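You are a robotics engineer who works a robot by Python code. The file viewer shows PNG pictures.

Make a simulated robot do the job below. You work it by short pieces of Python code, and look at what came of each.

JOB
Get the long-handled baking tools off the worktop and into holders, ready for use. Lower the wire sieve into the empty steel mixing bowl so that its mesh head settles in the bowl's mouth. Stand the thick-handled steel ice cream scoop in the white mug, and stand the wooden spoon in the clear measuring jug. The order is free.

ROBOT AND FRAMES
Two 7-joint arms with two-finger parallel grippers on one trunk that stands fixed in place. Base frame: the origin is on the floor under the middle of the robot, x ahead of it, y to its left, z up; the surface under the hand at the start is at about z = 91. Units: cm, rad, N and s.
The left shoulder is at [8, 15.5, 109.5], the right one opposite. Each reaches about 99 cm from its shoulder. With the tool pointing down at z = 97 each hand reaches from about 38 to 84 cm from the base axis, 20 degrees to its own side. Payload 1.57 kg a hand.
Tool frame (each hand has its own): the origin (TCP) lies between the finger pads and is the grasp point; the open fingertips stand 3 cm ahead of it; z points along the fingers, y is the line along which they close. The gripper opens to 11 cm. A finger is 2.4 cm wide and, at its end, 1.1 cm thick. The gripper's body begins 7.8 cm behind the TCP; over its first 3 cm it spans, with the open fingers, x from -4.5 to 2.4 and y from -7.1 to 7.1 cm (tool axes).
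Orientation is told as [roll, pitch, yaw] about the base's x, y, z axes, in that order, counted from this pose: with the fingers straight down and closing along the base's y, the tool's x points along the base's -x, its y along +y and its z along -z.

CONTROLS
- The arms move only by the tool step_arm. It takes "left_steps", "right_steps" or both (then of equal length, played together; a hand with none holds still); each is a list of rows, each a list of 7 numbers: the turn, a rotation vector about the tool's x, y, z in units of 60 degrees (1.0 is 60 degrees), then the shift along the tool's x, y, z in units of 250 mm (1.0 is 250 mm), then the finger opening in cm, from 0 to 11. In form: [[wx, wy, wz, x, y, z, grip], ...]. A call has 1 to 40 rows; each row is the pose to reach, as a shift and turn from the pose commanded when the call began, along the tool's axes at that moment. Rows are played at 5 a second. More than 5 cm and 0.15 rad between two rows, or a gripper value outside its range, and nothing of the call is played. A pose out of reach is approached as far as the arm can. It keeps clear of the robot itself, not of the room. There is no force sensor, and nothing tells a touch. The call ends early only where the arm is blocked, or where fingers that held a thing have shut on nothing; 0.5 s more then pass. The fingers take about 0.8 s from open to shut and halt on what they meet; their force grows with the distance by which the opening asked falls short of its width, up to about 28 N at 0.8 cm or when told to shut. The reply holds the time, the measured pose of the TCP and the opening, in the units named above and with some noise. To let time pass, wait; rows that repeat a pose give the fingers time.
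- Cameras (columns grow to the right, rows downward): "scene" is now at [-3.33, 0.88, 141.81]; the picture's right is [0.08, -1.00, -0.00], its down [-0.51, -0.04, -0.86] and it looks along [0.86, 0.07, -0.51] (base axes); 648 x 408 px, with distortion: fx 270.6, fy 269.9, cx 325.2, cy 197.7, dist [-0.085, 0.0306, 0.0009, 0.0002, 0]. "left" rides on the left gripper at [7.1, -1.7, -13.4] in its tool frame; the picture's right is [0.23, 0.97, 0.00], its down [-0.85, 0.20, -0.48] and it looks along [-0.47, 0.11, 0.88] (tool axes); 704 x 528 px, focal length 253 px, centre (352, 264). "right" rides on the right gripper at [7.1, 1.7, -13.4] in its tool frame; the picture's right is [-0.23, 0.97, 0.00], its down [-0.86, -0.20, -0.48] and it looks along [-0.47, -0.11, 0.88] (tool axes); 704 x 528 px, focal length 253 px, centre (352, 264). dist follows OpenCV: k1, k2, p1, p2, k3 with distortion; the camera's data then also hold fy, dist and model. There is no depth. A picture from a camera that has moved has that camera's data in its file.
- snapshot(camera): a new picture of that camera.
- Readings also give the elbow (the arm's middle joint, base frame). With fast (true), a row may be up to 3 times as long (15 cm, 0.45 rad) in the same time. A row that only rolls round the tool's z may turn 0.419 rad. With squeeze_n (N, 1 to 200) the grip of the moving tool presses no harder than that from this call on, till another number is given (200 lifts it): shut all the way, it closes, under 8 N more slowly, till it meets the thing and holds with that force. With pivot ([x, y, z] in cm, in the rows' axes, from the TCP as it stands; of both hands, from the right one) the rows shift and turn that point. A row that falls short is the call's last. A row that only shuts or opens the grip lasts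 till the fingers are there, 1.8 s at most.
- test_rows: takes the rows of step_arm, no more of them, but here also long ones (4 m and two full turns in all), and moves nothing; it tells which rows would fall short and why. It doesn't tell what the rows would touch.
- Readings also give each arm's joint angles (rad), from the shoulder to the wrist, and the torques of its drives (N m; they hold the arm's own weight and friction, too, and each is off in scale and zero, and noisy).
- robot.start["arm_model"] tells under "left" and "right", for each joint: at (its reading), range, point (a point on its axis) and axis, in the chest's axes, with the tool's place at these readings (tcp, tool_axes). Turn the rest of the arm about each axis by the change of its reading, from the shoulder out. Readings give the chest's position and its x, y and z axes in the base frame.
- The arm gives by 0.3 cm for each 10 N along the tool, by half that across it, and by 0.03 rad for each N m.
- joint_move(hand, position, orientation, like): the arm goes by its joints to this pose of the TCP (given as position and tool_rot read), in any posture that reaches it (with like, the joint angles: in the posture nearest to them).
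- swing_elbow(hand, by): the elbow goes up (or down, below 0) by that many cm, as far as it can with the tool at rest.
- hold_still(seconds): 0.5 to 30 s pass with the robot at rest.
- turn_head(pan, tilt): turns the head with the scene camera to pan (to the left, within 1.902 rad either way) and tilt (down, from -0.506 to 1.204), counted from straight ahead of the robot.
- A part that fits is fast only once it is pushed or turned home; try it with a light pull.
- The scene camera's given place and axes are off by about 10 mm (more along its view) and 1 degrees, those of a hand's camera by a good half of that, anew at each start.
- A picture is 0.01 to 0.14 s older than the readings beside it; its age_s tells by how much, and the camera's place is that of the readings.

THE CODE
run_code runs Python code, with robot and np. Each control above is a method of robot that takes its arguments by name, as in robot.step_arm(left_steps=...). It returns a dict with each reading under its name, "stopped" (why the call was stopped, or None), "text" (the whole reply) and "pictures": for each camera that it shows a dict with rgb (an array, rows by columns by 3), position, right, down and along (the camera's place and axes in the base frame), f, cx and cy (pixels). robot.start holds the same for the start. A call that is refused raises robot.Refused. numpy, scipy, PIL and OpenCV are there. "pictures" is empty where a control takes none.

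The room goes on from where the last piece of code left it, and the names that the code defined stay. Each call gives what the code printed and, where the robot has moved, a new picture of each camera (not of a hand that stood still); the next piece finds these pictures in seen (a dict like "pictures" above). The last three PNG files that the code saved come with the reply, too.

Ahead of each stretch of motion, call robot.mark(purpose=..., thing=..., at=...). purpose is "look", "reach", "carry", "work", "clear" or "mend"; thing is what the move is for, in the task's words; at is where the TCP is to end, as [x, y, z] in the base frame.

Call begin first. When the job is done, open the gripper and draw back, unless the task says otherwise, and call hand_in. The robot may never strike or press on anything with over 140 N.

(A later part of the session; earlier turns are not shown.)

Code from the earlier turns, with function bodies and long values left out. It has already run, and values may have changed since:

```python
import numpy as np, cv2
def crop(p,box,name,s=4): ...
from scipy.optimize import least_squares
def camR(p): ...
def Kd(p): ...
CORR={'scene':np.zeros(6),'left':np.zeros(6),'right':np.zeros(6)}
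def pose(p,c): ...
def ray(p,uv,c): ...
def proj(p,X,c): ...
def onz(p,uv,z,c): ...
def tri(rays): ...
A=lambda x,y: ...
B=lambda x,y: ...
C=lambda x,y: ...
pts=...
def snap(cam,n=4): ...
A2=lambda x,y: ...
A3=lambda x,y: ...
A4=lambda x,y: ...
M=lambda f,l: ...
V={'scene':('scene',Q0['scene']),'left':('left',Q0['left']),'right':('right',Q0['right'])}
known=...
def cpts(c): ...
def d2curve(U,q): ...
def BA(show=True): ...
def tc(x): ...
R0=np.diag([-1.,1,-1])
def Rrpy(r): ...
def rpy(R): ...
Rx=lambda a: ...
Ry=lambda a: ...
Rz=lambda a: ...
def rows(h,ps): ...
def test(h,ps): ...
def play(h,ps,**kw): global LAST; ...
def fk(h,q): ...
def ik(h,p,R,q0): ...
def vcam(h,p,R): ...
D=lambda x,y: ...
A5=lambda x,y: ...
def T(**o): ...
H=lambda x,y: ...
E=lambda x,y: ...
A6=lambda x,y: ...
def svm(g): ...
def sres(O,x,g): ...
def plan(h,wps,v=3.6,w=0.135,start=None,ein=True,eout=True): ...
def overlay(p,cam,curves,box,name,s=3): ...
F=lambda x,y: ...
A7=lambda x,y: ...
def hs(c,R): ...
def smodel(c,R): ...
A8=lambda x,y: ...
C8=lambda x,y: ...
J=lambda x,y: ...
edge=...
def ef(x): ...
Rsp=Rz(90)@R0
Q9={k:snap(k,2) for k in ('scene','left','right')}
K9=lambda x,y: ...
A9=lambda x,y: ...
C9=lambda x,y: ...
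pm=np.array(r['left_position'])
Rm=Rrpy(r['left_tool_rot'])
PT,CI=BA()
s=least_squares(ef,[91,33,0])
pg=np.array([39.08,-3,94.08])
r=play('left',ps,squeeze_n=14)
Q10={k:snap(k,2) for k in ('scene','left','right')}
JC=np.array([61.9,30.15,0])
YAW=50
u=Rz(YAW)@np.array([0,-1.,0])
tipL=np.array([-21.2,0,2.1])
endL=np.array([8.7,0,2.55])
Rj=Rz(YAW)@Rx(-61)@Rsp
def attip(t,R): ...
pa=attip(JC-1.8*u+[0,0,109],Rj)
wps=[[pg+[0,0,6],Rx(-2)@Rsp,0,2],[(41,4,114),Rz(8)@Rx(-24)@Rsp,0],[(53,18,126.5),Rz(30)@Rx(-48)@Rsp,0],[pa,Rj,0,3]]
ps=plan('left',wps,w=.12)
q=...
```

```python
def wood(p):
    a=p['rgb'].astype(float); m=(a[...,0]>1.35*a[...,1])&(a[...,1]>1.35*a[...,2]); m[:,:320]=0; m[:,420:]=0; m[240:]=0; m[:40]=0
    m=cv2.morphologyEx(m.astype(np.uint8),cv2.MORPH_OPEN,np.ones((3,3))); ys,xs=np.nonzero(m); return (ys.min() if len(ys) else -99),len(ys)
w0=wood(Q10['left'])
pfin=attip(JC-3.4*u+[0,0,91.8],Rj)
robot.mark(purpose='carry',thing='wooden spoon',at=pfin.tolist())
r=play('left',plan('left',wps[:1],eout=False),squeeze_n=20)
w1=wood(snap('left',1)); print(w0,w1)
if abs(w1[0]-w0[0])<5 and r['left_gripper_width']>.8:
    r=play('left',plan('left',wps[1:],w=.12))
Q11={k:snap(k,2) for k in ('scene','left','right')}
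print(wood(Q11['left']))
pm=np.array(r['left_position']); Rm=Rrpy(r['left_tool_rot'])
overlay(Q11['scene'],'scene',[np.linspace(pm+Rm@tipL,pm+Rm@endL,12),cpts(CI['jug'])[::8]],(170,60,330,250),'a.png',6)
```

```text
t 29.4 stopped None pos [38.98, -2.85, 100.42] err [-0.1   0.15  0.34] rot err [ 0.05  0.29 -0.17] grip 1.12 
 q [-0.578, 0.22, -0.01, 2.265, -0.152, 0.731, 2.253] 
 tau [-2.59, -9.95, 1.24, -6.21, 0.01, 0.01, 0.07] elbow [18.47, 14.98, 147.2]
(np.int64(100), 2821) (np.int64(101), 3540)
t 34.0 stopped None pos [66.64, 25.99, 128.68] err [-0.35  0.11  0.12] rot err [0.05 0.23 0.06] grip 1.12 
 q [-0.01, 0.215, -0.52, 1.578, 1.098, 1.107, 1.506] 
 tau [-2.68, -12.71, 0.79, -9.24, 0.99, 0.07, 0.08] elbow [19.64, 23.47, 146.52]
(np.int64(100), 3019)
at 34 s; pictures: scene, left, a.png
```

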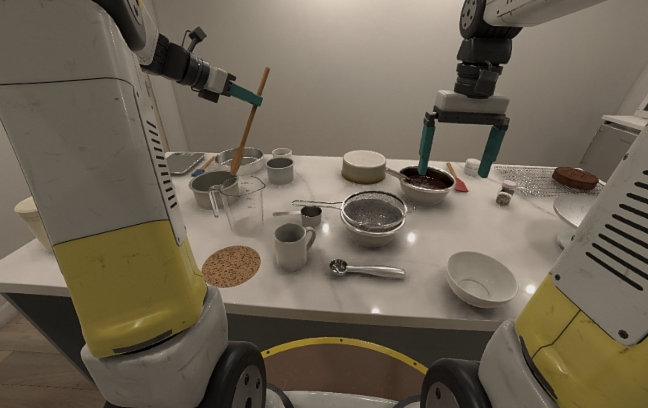

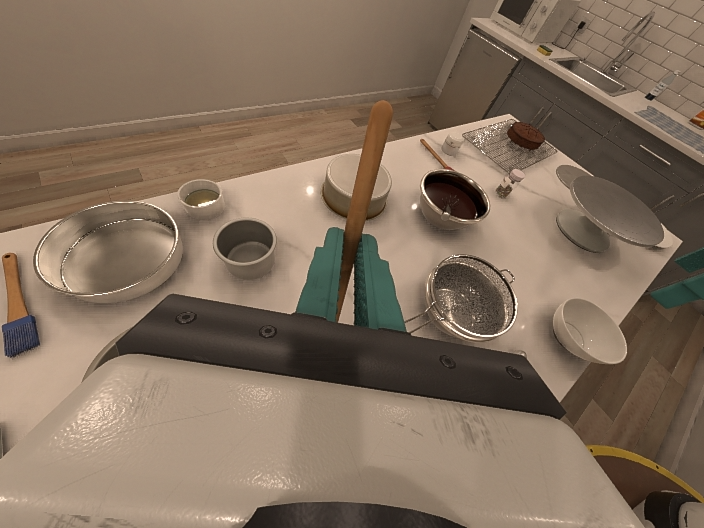

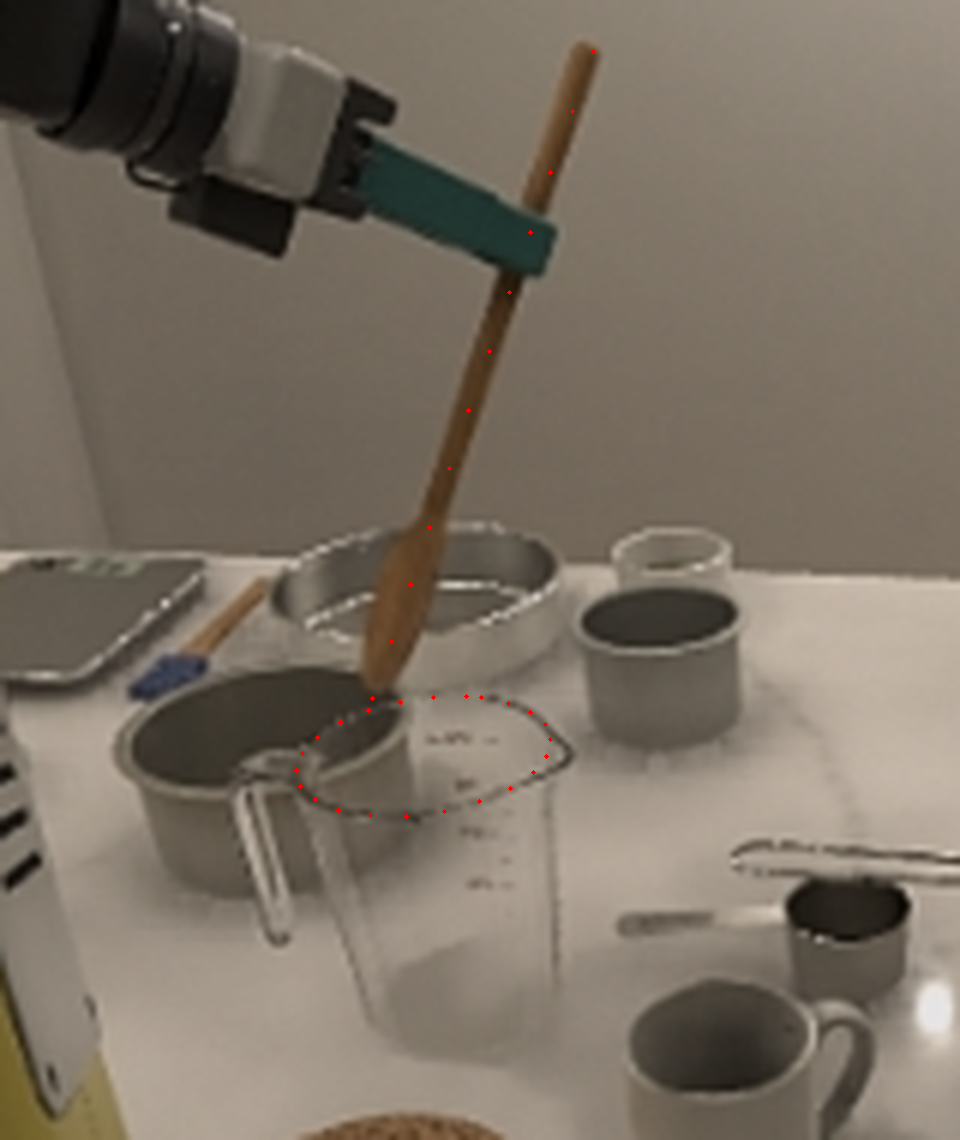

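```python
dx=np.array([.25,0,0])
pfin=attip(JC-3.3*u+[0,0,91.65],Rj)+dx
robot.mark(purpose='carry',thing='wooden spoon',at=pfin.tolist())
ps=plan('left',[[attip(JC-2.7*u+[0,0,96],Rj)+dx,Rj,0,2.8],[pfin,Rj,0,1.1]])
r=play('left',ps)
Q12={k:snap(k,2) for k in ('scene','left','right')}
print(wood(Q12['left']))
pm=np.array(r['left_position']); Rm=Rrpy(r['left_tool_rot'])
overlay(Q12['scene'],'scene',[np.linspace(pm+Rm@tipL,pm+Rm@endL,12),cpts([*JC[:2],91,4.8])[::12]],(180,110,310,250),'a.png',8)
overlay(Q12['right'],'right',[np.linspace(pm+Rm@tipL,pm+Rm@endL,12),cpts([*JC[:2],91,4.8])[::12]],(600,140,704,260),'b.png',8)
```

```text
t 36.5 stopped None pos [65.99, 26.88, 111.24] err [-0.1   0.03  0.03] rot err [-0.06  0.1   0.29] grip 1.12 
 q [0.099, 0.389, -0.497, 1.873, 1.4, 1.044, 0.976] 
 tau [-3.22, -16.43, -0.63, -7.55, 0.68, 0.73, 0.15] elbow [25.35, 24.36, 143.6]
(np.int64(101), 3121)
at 36 s; pictures: scene, left, a.png, b.png
```

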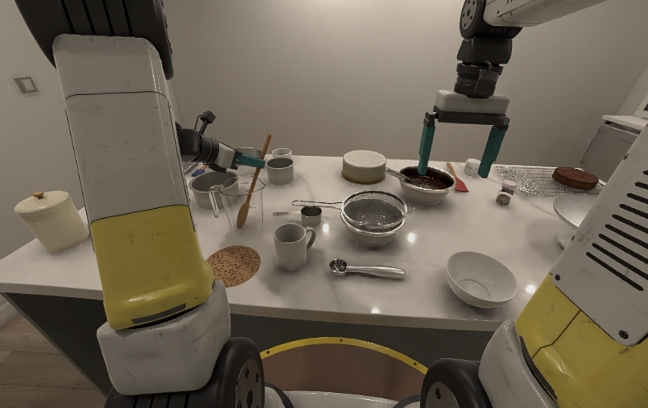

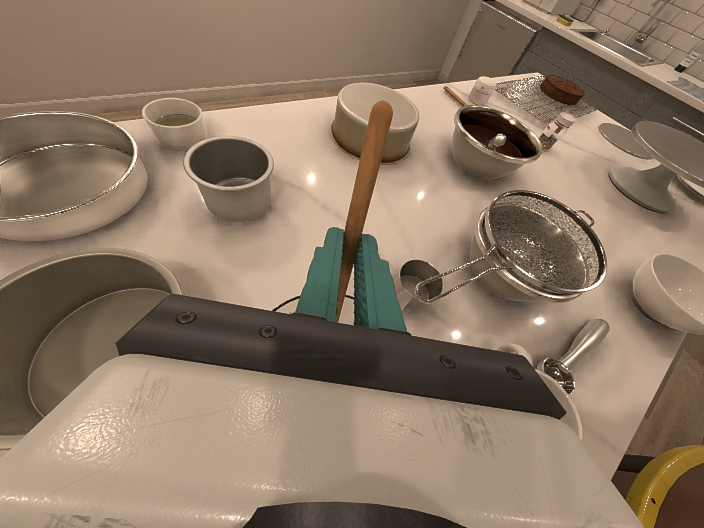

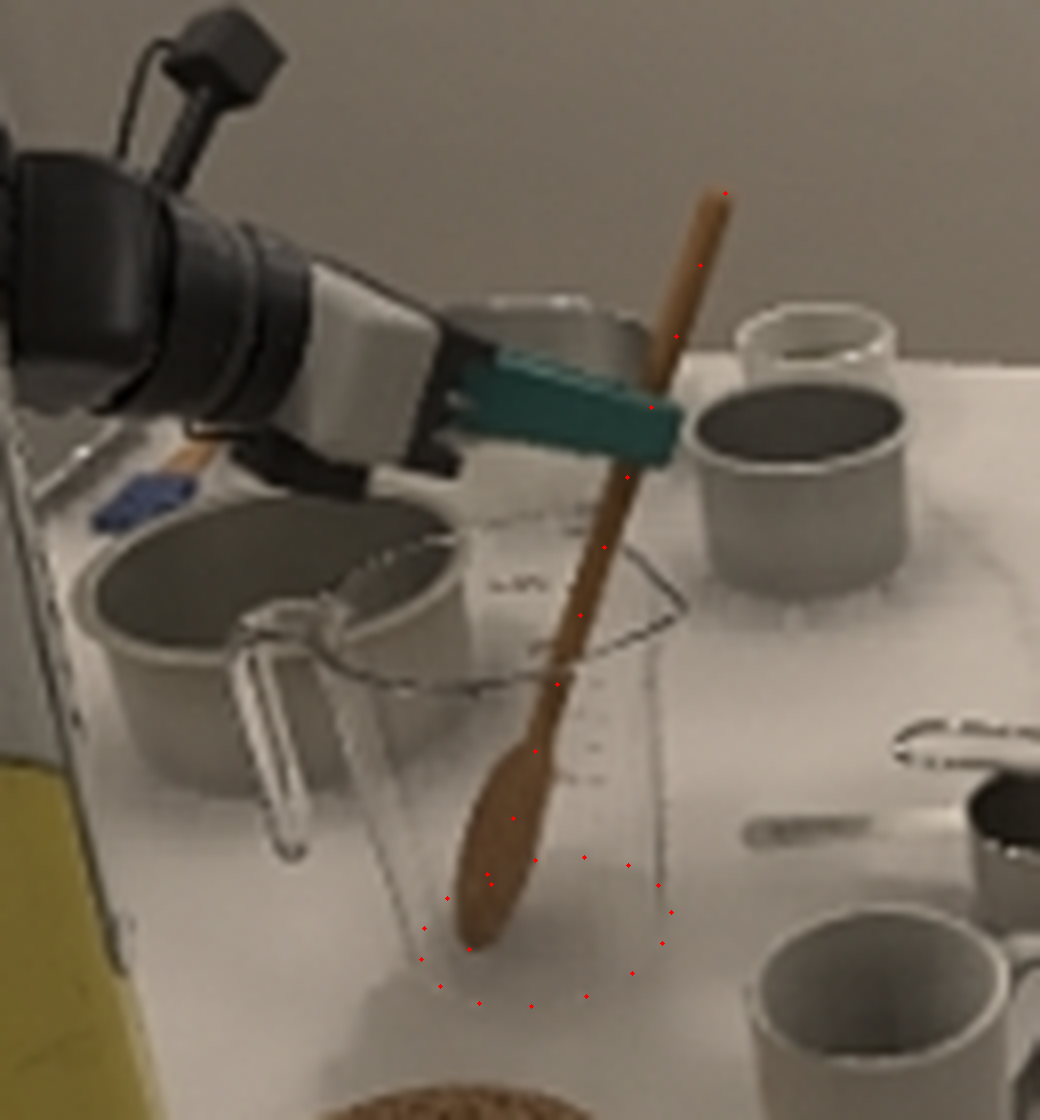

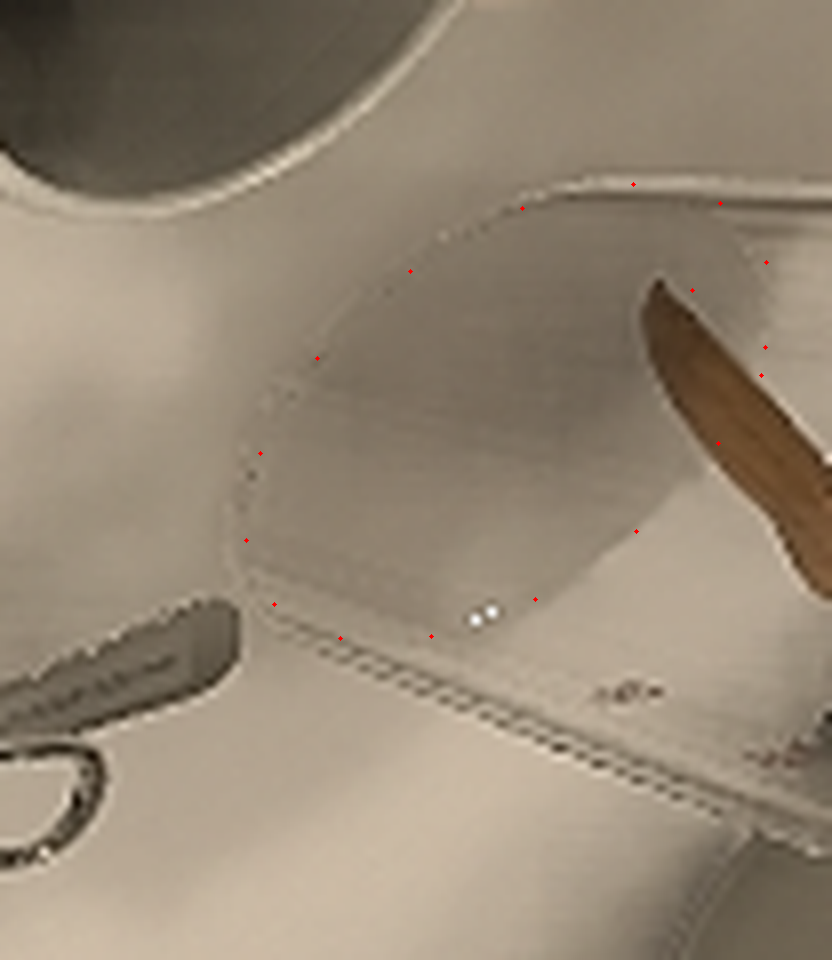

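```python
pc=np.array([56.5,37.5,119.5])
robot.mark(purpose='clear',thing='wooden spoon',at=pc.tolist())
p1=[[pfin,Rj,4.5]]
p1+=plan('left',[[pfin-5*Rj[:,2],Rj,5,2.4],[pc,Rj,6.5]],start=p1[0])
r=play('left',p1)
Rsc=Rz(-1.6)@Rx(22)@Rz(-90)@R0
psc=np.array([45.4,-10.95,91.55])-3*Rsc[:,2]; print(psc)
ps=plan('right',[[(45.6,-16.8,108.5),Rx(15)@Rz(-70)@R0,7],[psc-6.5*Rsc[:,2],Rsc,5.5,2.6]])
t=robot.test_rows(right_steps=rows('right',ps+[[psc,Rsc,5]])); print(len(ps),t['text'])
if 'every row' in t['text'] and not r['stopped']:
    robot.mark(purpose='reach',thing='ice cream scoop',at=psc.tolist())
    r=play('right',ps)
Q13={k:snap(k,2) for k in ('scene','left','right')}
crop(Q13['right'],(230,0,530,340),'a.png',4)
```

```text
t 39.8 stopped None pos [56.36, 37.62, 119.45] err [-0.14  0.12 -0.05] rot err [0.15 0.   0.06] grip 6.53 
 q [0.264, 0.234, -0.614, 1.787, 1.164, 1.319, 1.094] 
 tau [-2.55, -13.0, 0.31, -7.92, 0.91, 0.54, 0.1] elbow [19.26, 26.82, 145.63]
[ 45.37 -12.07  94.33]
15 every row is in reach
t 44.0 stopped None pos [45.28, -14.58, 100.34] err [-0.02 -0.07 -0.02] rot err [-0.06  0.    0.16] grip 5.36 
 q [0.059, 0.183, -0.112, 2.224, 0.347, 0.789, 1.175] 
 tau [-1.46, -11.0, 1.02, -6.6, 0.25, 0.27, 0.08] elbow [18.78, -22.64, 146.31]
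at 44 s; pictures: scene, right, left, a.png
```

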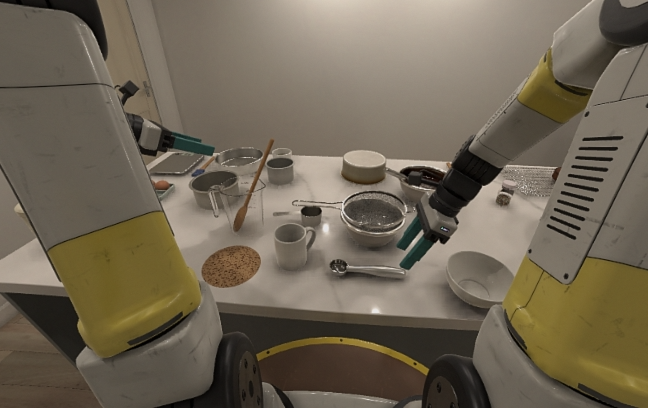

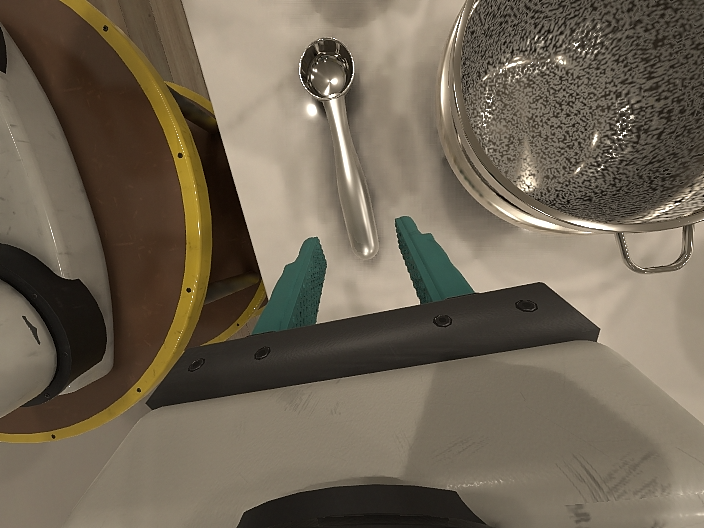

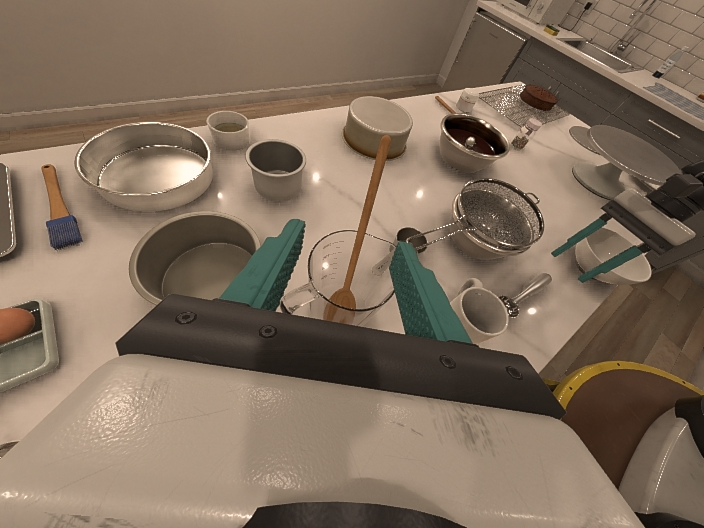

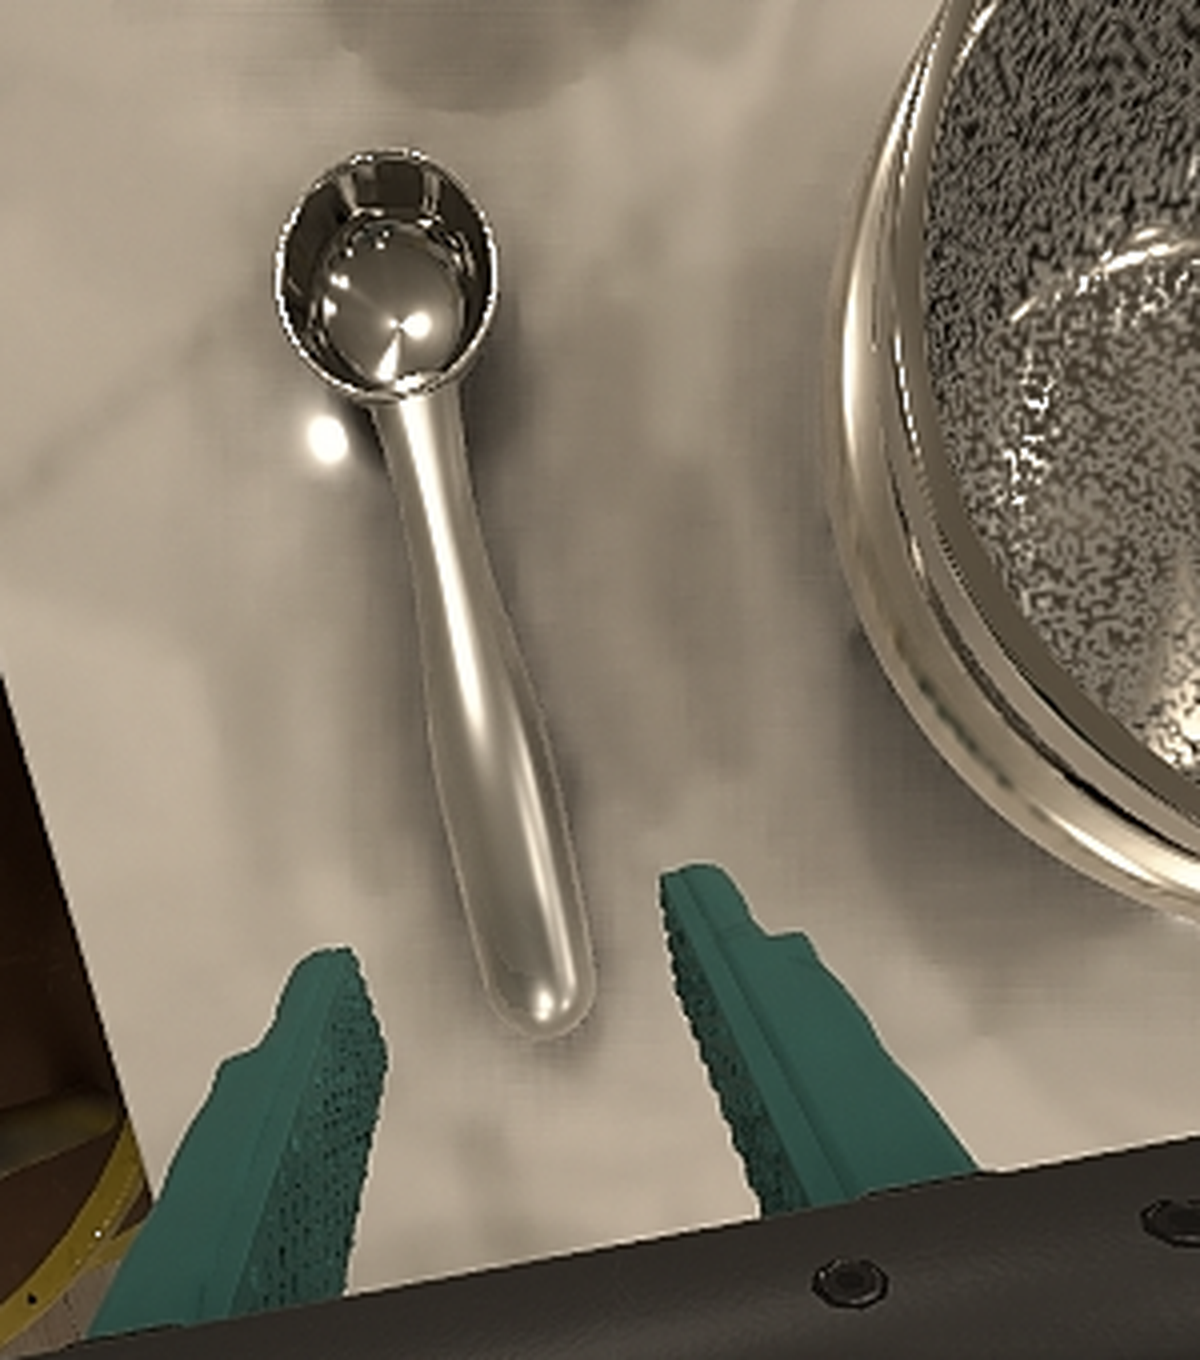

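```python
N=lambda x,y:(230+x/4,y/4)
V['right13']=('right',Q13['right']); V['left13']=('left',Q13['left']); V['scene13']=('scene',Q13['scene'])
pm=np.array(r['right_position']); Rm=Rrpy(r['right_tool_rot'])
pts['scoop_end']['right13']=N(550,1040); pts['scoop_head']['right13']=N(388,283); pts['scoop_neck']['right13']=N(415,402); pts['scoop_neck'].pop('left9')
known.append(('right13',N(660,876),list(pm+Rm@[1.0,2.7,3]))); known.append(('right13',N(352,948),list(pm+Rm@[1.0,-2.7,3])))
PT,CI=BA()
for a,b in [((480,960),(594,945)),((447,810),(565,790)),((428,700),(538,680)),((402,500),(477,490))]:
    a=onz(Q13['right'],N(*a),92.3,CORR['right']);b=onz(Q13['right'],N(*b),92.3,CORR['right']); print((a+b)/2,b[0]-a[0])
for q in [(275,275),(498,265),(380,148),(390,405)]: print('head',onz(Q13['right'],N(*q),93,CORR['right']))
for q in [(885,250),(905,520),(1010,720),(1150,835)]: print('sieve rim',onz(Q13['right'],N(*q),101,CORR['right']))
print('body',[psc+Rsc@np.array(c) for c in [(2.4,7.1,-7.8),(-4.5,7.1,-7.8)]])
```

```text
rms 0.8737966452826829
scene [-0.75  0.13 -0.34] [-0.01 -0.72  0.53]
left [ 0.44 -0.34  0.08] [ 0.35 -0.03 -0.17]
right [ 0.45 -0.53  0.14] [-0.3   0.28 -0.17]
spoon_end [ 39.   -11.82  91.64]
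spoon_neck [38.98  9.7  91.69]
scoop_end [ 45.32 -15.09  92.43]
scoop_neck [45.73 -0.88 92.29]
scoop_head [45.76  1.31 92.75]
mc_tip [63.53 22.14 94.86]
mc_root [65.73 13.87 94.86]
spout [ 62.27  23.16 105.61]
bowl_bottom [61.49 -7.17 91.42]
mug [ 48.41  13.72 100.27   3.79]
bowl [61.5  -7.53 98.07  8.84]
jug [ 61.91  30.21 105.36   5.88]
cork [45.47 29.19 90.75  7.51]
[ 1.88 -0.35  1.56 -0.41 -0.85 -0.6  -0.75 -0.31  1.21 -0.61  0.07 -0.07
  2.82 -0.43  2.78  1.69  0.01  0.31 -1.3   1.74  0.92  0.59]
[ 45.51 -13.3   92.3 ] 2.634976709391246
[45.63 -9.78 92.3 ] 2.7104201490456035
[45.71 -7.3  92.3 ] 2.507063777466442
[45.79 -3.   92.3 ] 1.6599850973409573
head [43.51  1.95 93.  ]
head [48.11  0.74 93.  ]
head [46.3   3.64 93.  ]
head [45.24 -1.25 93.  ]
sieve rim [ 52.48  -5.47 101.  ]
sieve rim [ 52.07  -8.83 101.  ]
sieve rim [ 52.9  -11.75 101.  ]
sieve rim [ 54.38 -13.72 101.  ]
body [array([ 52.45, -12.97, 102.46]), array([ 52.27, -19.36,  99.88])]
at 44 s; pictures: none, as the robot has not moved
```

```python
psc=np.array([45.58,-11.0,91.55])-3*Rsc[:,2]
robot.mark(purpose='reach',thing='ice cream scoop',at=psc.tolist())
ps=plan('right',[[psc,Rsc,4.6,1.8]])+[[psc,Rsc,0.]]
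r=play('right',ps,squeeze_n=14)
Q14={k:snap(k,2) for k in ('scene','left','right')}
crop(Q14['right'],(230,0,530,340),'a.png',3)
crop(Q14['scene'],(300,180,470,300),'b.png',7)
```

```text
t 46.7 stopped None pos [45.4, -12.2, 94.41] err [-0.15 -0.08  0.08] rot err [-0.06  0.    0.1 ] grip 2.65 
 q [0.058, 0.312, -0.07, 2.283, 0.436, 0.607, 1.103] 
 tau [-1.54, -11.93, 1.13, -5.52, 0.16, 0.24, 0.05] elbow [24.01, -22.26, 145.23]
at 47 s; pictures: scene, right, a.png, b.png
```

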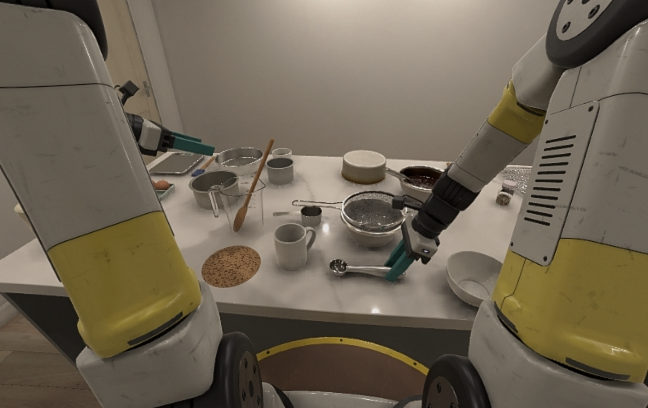

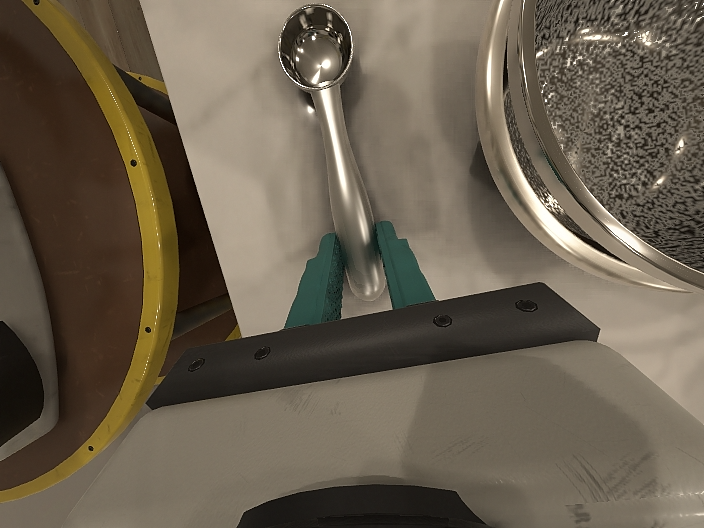

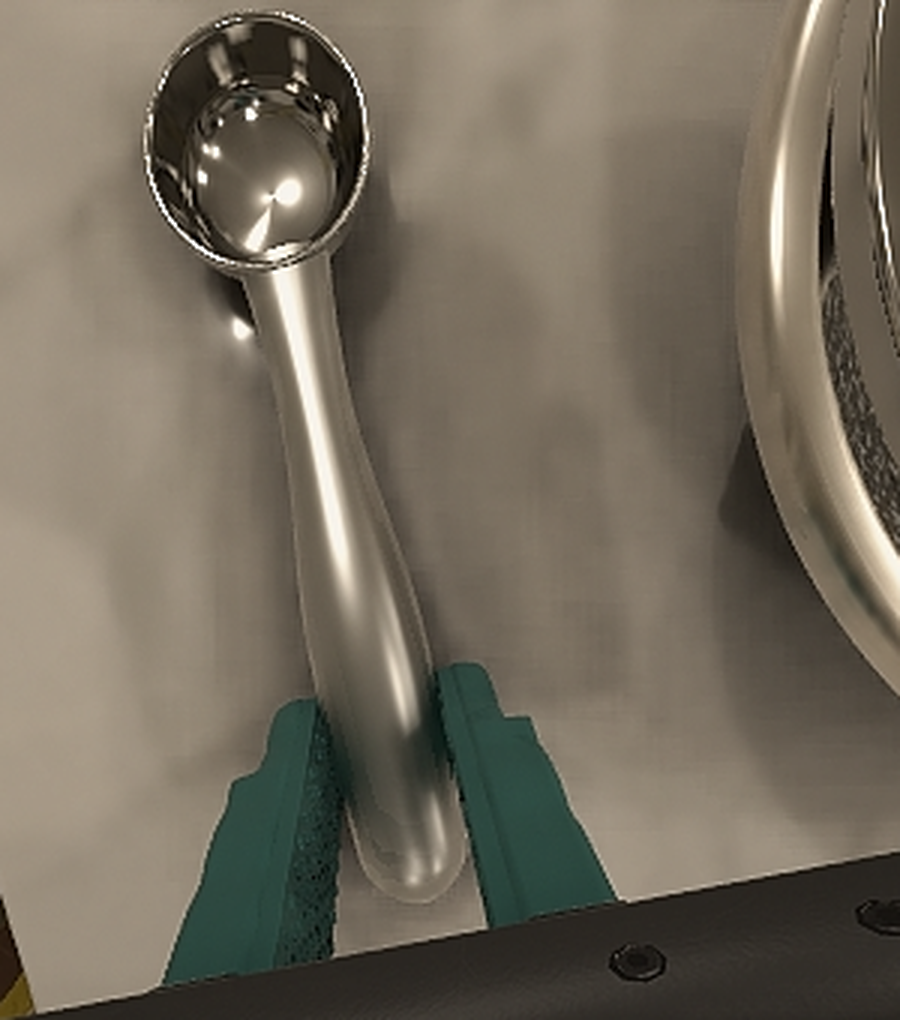

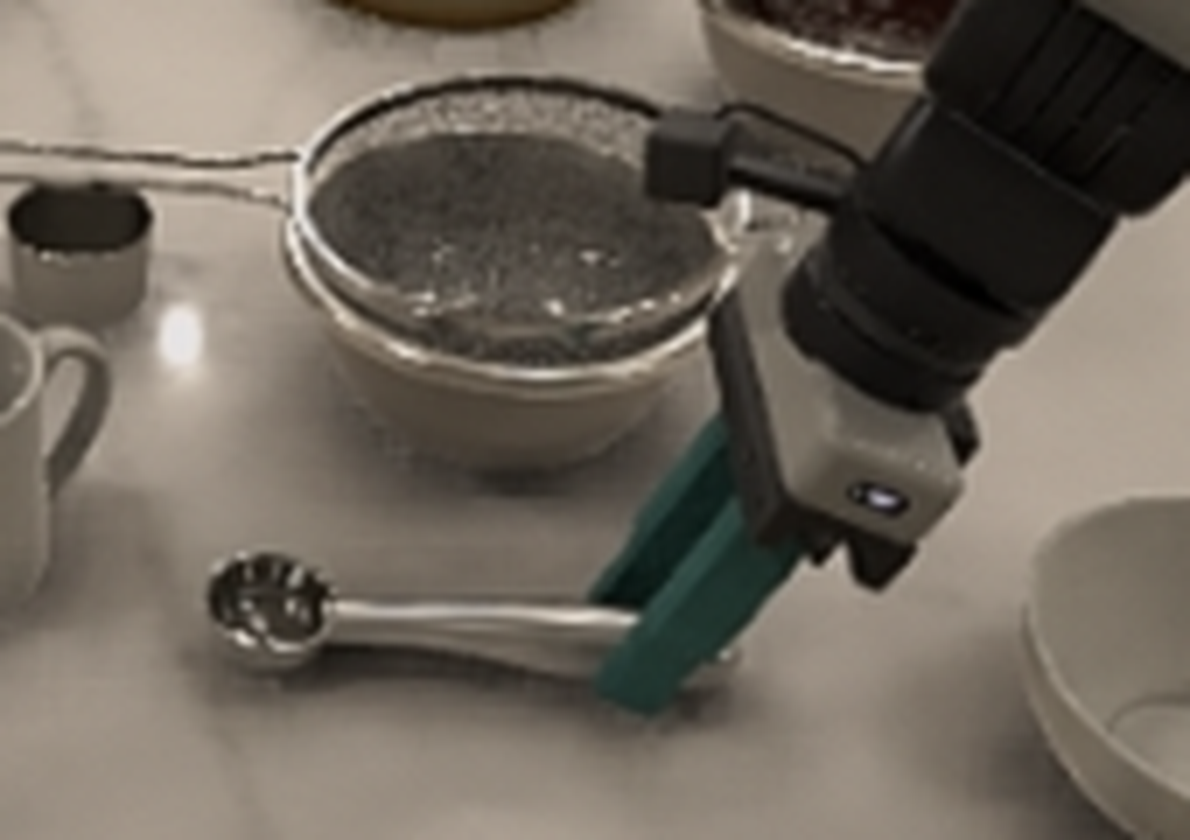

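```python
pm=np.array(r['right_position']); Rm=Rrpy(r['right_tool_rot'])
hW=onz(Q14['right'],(230+258/3,150/3),93.2,CORR['right']); print(hW)
hL=Rm.T@(hW-pm); eL=Rm.T@(np.array([45.3,-15,92.3])-pm); print(hL,eL)
MC=np.array([48.45,13.7,0]); Y=105; um=Rz(Y)@np.array([0,-1.,0])
def Rmug(tilt,y=Y): return Rz(y)@Rx(22-tilt)@Rz(-90)@R0
Ra=Rmug(68); pa=MC+[0,0,106]-Ra@hL; print(pa)
wps=[[psc+[-.3,0,6],Rsc,0,2],[(45.5,-1,114),Rmug(34,52),0],[pa,Ra,0,3]]
ps=plan('right',wps,w=.13); q=np.array(r['right_joint angles'])
for p,R,g in ps[::2]:
    q,e=ik('right',p,R,q); print(p,'head',p+R@hL,'end',p+R@eL,q,round(e,2))
t=robot.test_rows(right_steps=rows('right',ps+[[MC-1.0*um+[0,0,94.2]-Ra@hL,Ra,0]])); print(t['text'])
def headshift(p):
    g=lambda a:cv2.cvtColor(a['rgb'],cv2.COLOR_RGB2GRAY)
    m=cv2.matchTemplate(cv2.GaussianBlur(g(p)[0:220,240:400],(0,0),2),cv2.GaussianBlur(g(Q14['right']),(0,0),2)[10:100,272:360],cv2.TM_CCOEFF_NORMED); _,v,_,l=cv2.minMaxLoc(m); return l[0]-32,l[1]-10,round(v,2)
if 'every row' in t['text']:
    robot.mark(purpose='carry',thing='ice cream scoop',at=(MC-1.0*um+[0,0,94.2]-Ra@hL).tolist())
    r=play('right',plan('right',wps[:1],eout=False),squeeze_n=25)
    sh=headshift(snap('right',1)); print(sh)
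    if abs(sh[0])<6 and abs(sh[1])<12 and sh[2]>.5 and r['right_gripper_width']>2.3:
        r=play('right',plan('right',wps[1:],w=.13))
    Q15={k:snap(k,2) for k in ('scene','left','right')}
    print(headshift(Q15['right']))
    pm=np.array(r['right_position']); Rm=Rrpy(r['right_tool_rot'])
    cv=[np.linspace(pm+Rm@hL,pm+Rm@eL,8),cpts(CI['mug'])[::10]]
    overlay(Q15['right'],'right',cv,(200,0,500,320),'a.png',3)
    overlay(Q15['left'],'left',cv,(400,80,704,380),'b.png',3)
    overlay(Q15['scene'],'scene',cv,(220,100,380,280),'c.png',5)
```

```text
[45.73  0.99 93.2 ]
[11.79 -0.01  6.05] [-3.39 -0.03  0.91]
[ 52.15  14.7  118.68]
[ 45.5  -12.12  95.  ] head [45.86  1.07 93.81] end [ 45.4  -14.92  92.89] [ 0.05  0.31 -0.07  2.27  0.43  0.62  1.12] 0.0
[ 45.3  -12.12  98.39] head [45.66  1.07 97.2 ] end [ 45.19 -14.92  96.28] [ 0.03  0.23 -0.09  2.25  0.38  0.71  1.19] 0.0
[ 45.26 -11.56 103.07] head [ 44.97   1.58 101.4 ] end [ 45.32 -14.43 101.05] [-0.02  0.14 -0.08  2.2   0.27  0.83  1.31] 0.0
[ 45.29  -9.27 106.93] head [ 42.55   3.22 103.43] end [ 46.05 -12.3  105.35] [-0.13  0.09 -0.01  2.13  0.07  0.92  1.42] 0.0
[ 45.34  -6.85 109.6 ] head [ 40.4    4.25 104.32] end [ 46.79  -9.84 108.47] [-0.23  0.08  0.05  2.07 -0.1   0.99  1.46] 0.0
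[ 45.4   -4.3  111.82] head [ 38.69   4.82 104.93] end [ 47.5   -7.03 111.15] [-0.31  0.09  0.12  2.02 -0.25  1.06  1.47] 0.0
[ 45.48  -1.46 113.74] head [ 37.52   5.23 105.53] end [ 48.15  -3.73 113.5 ] [-0.39  0.1   0.18  1.99 -0.38  1.11  1.43] 0.0
[ 45.98   1.86 115.44] head [ 37.55   6.06 106.11] end [ 49.08   0.23 115.59] [-0.46  0.11  0.24  1.96 -0.49  1.11  1.37] 0.0
[ 47.27   5.37 116.89] head [ 39.43   7.46 106.41] end [ 50.6    4.45 117.5 ] [-0.51  0.11  0.28  1.96 -0.61  1.03  1.32] 0.0
[ 49.03   8.96 117.96] head [ 42.5    9.46 106.43] end [ 52.35   8.73 119.05] [-0.54  0.12  0.3   1.99 -0.76  0.9   1.29] 0.0
[ 51.01  12.64 118.57] head [ 46.25  12.04 106.22] end [ 54.12  13.06 120.13] [-0.55  0.13  0.3   2.02 -0.94  0.72  1.28] 0.0
[ 52.15  14.7  118.68] head [ 48.45  13.7  106.  ] end [ 55.06  15.46 120.49] [-0.56  0.15  0.3   2.04 -1.07  0.61  1.31] 0.0
every row is in reach
t 48.0 stopped None pos [45.1, -12.15, 100.32] err [-0.15 -0.03 -0.01] rot err [-0.28  0.17 -0.01] grip 2.61 
 q [0.007, 0.185, -0.099, 2.238, 0.347, 0.763, 1.234] 
 tau [-1.55, -12.44, 1.26, -6.94, 0.38, 0.39, 0.14] elbow [18.81, -22.09, 146.85]
(0, 0, 0.83)
t 52.8 stopped None pos [52.16, 14.69, 118.65] err [ 0.01 -0.01 -0.03] rot err [-0.    0.17 -0.  ] grip 2.61 
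 q [-0.583, 0.138, 0.267, 2.042, -1.052, 0.611, 1.3] 
 tau [-0.67, -11.24, 1.23, -9.39, -0.64, -0.24, 0.09] elbow [15.13, -15.83, 148.35]
(-8, 83, 0.5)
at 53 s; pictures: scene, right, a.png, b.png, c.png
```

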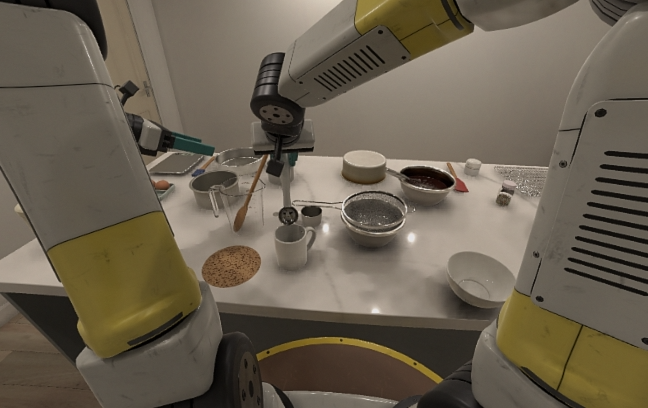

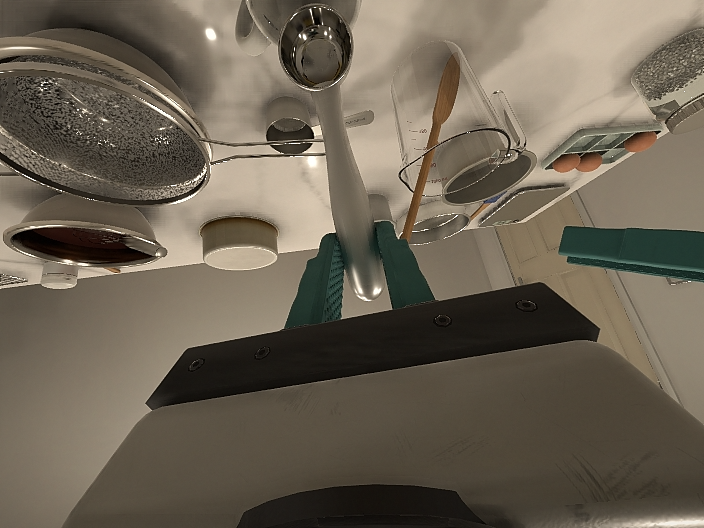

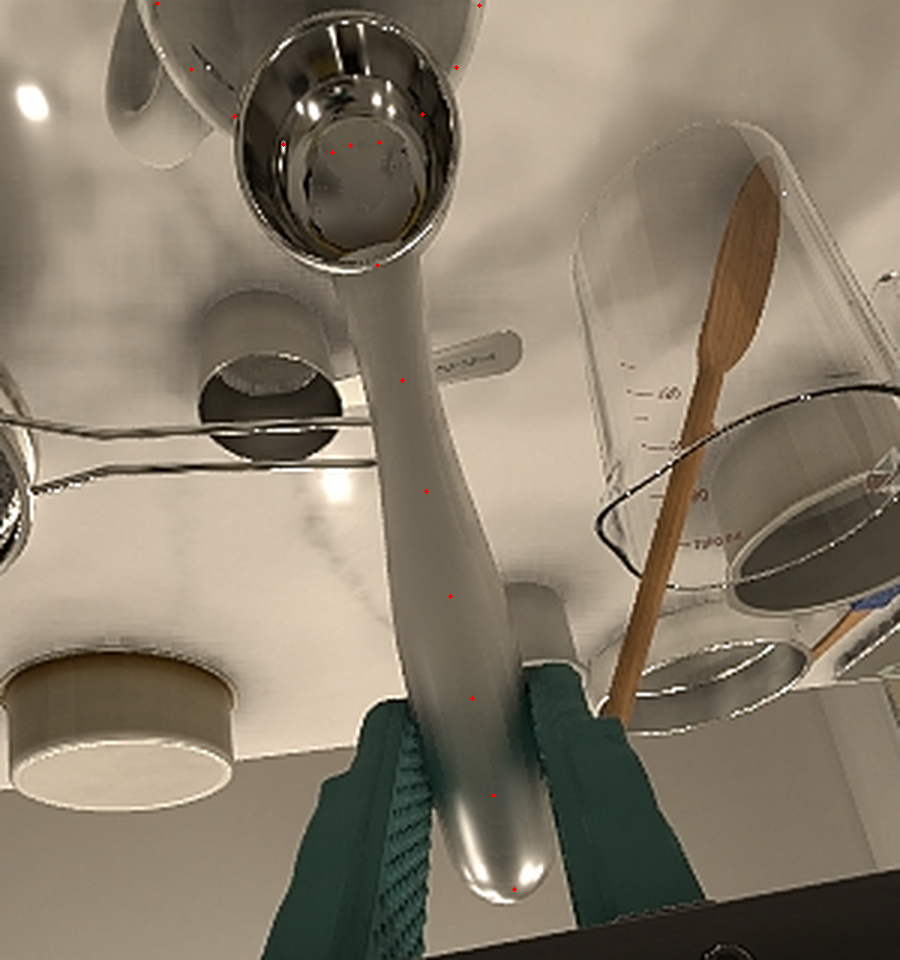

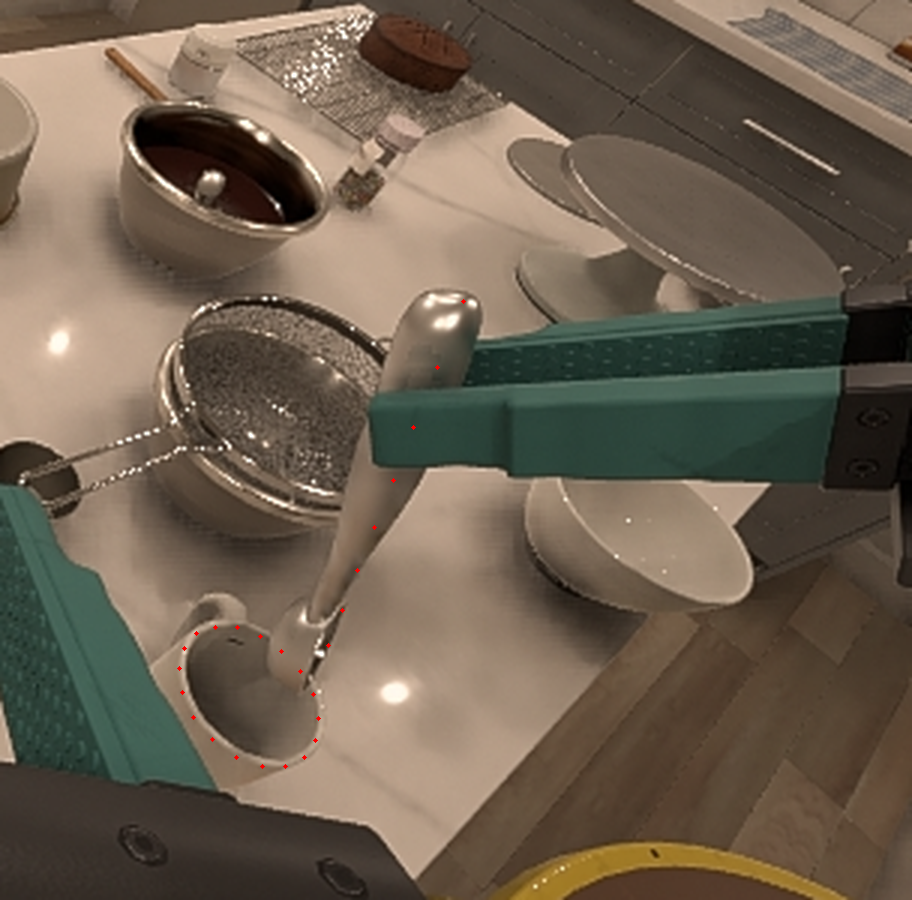

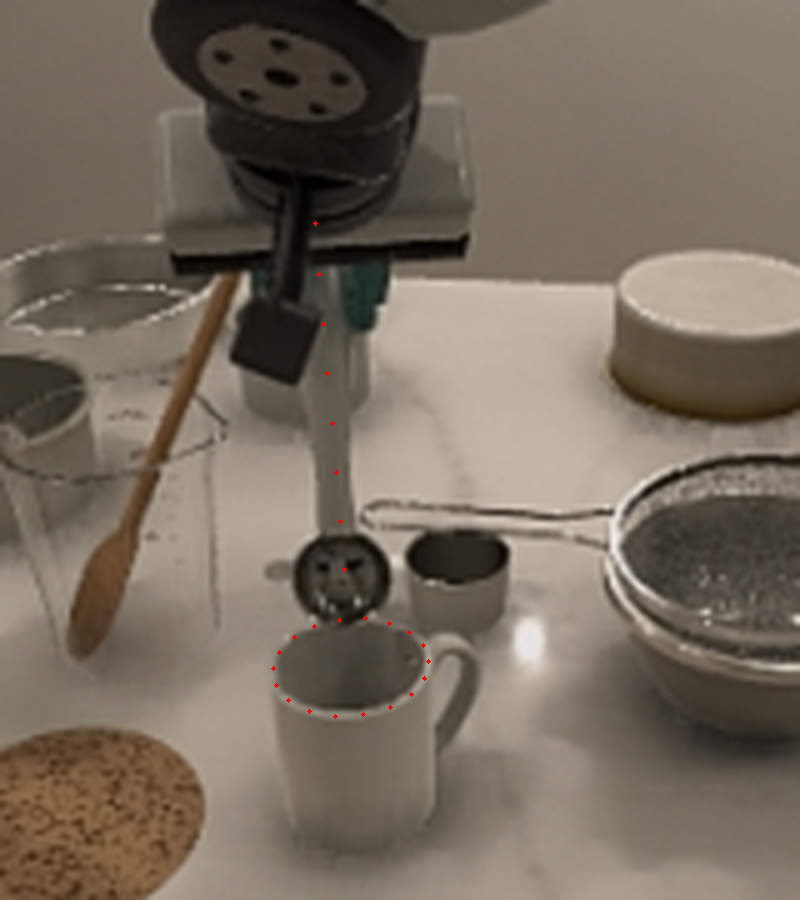

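```python
hL2=hL+0.3*(hL-eL)/np.linalg.norm(hL-eL)
Rb=Rmug(67)
ath=lambda o,z,R:MC+o*um+[0,0,z]-R@hL2
pm_=ath(-1.3,94.2,Rb)
robot.mark(purpose='carry',thing='ice cream scoop',at=pm_.tolist())
ps=plan('right',[[ath(-.8,100,Ra),Ra,0,2.2],[ath(-1.15,96.5,Rb),Rb,0,1.6],[pm_,Rb,0,.9]])
r=play('right',ps)
Q16={k:snap(k,2) for k in ('scene','left','right')}
pm=np.array(r['right_position']); Rm=Rrpy(r['right_tool_rot'])
cv=[np.linspace(pm+Rm@hL,pm+Rm@eL,8),cpts(CI['mug'])[::10]]
overlay(Q16['right'],'right',cv,(200,0,500,320),'a.png',3)
overlay(Q16['left'],'left',cv,(430,220,580,370),'b.png',6)
overlay(Q16['scene'],'scene',cv,(220,100,380,280),'c.png',5)
```

```text
t 55.1 stopped None pos [51.15, 14.5, 107.15] err [-0.09  0.04  0.07] rot err [ 0.06  0.1  -0.08] grip 2.61 
 q [-0.641, 0.283, 0.19, 2.238, -1.585, 0.515, 1.899] 
 tau [-1.18, -12.86, 0.98, -8.35, -0.52, 0.42, 0.03] elbow [19.31, -12.07, 147.27]
at 55 s; pictures: scene, right, a.png, b.png, c.png
```

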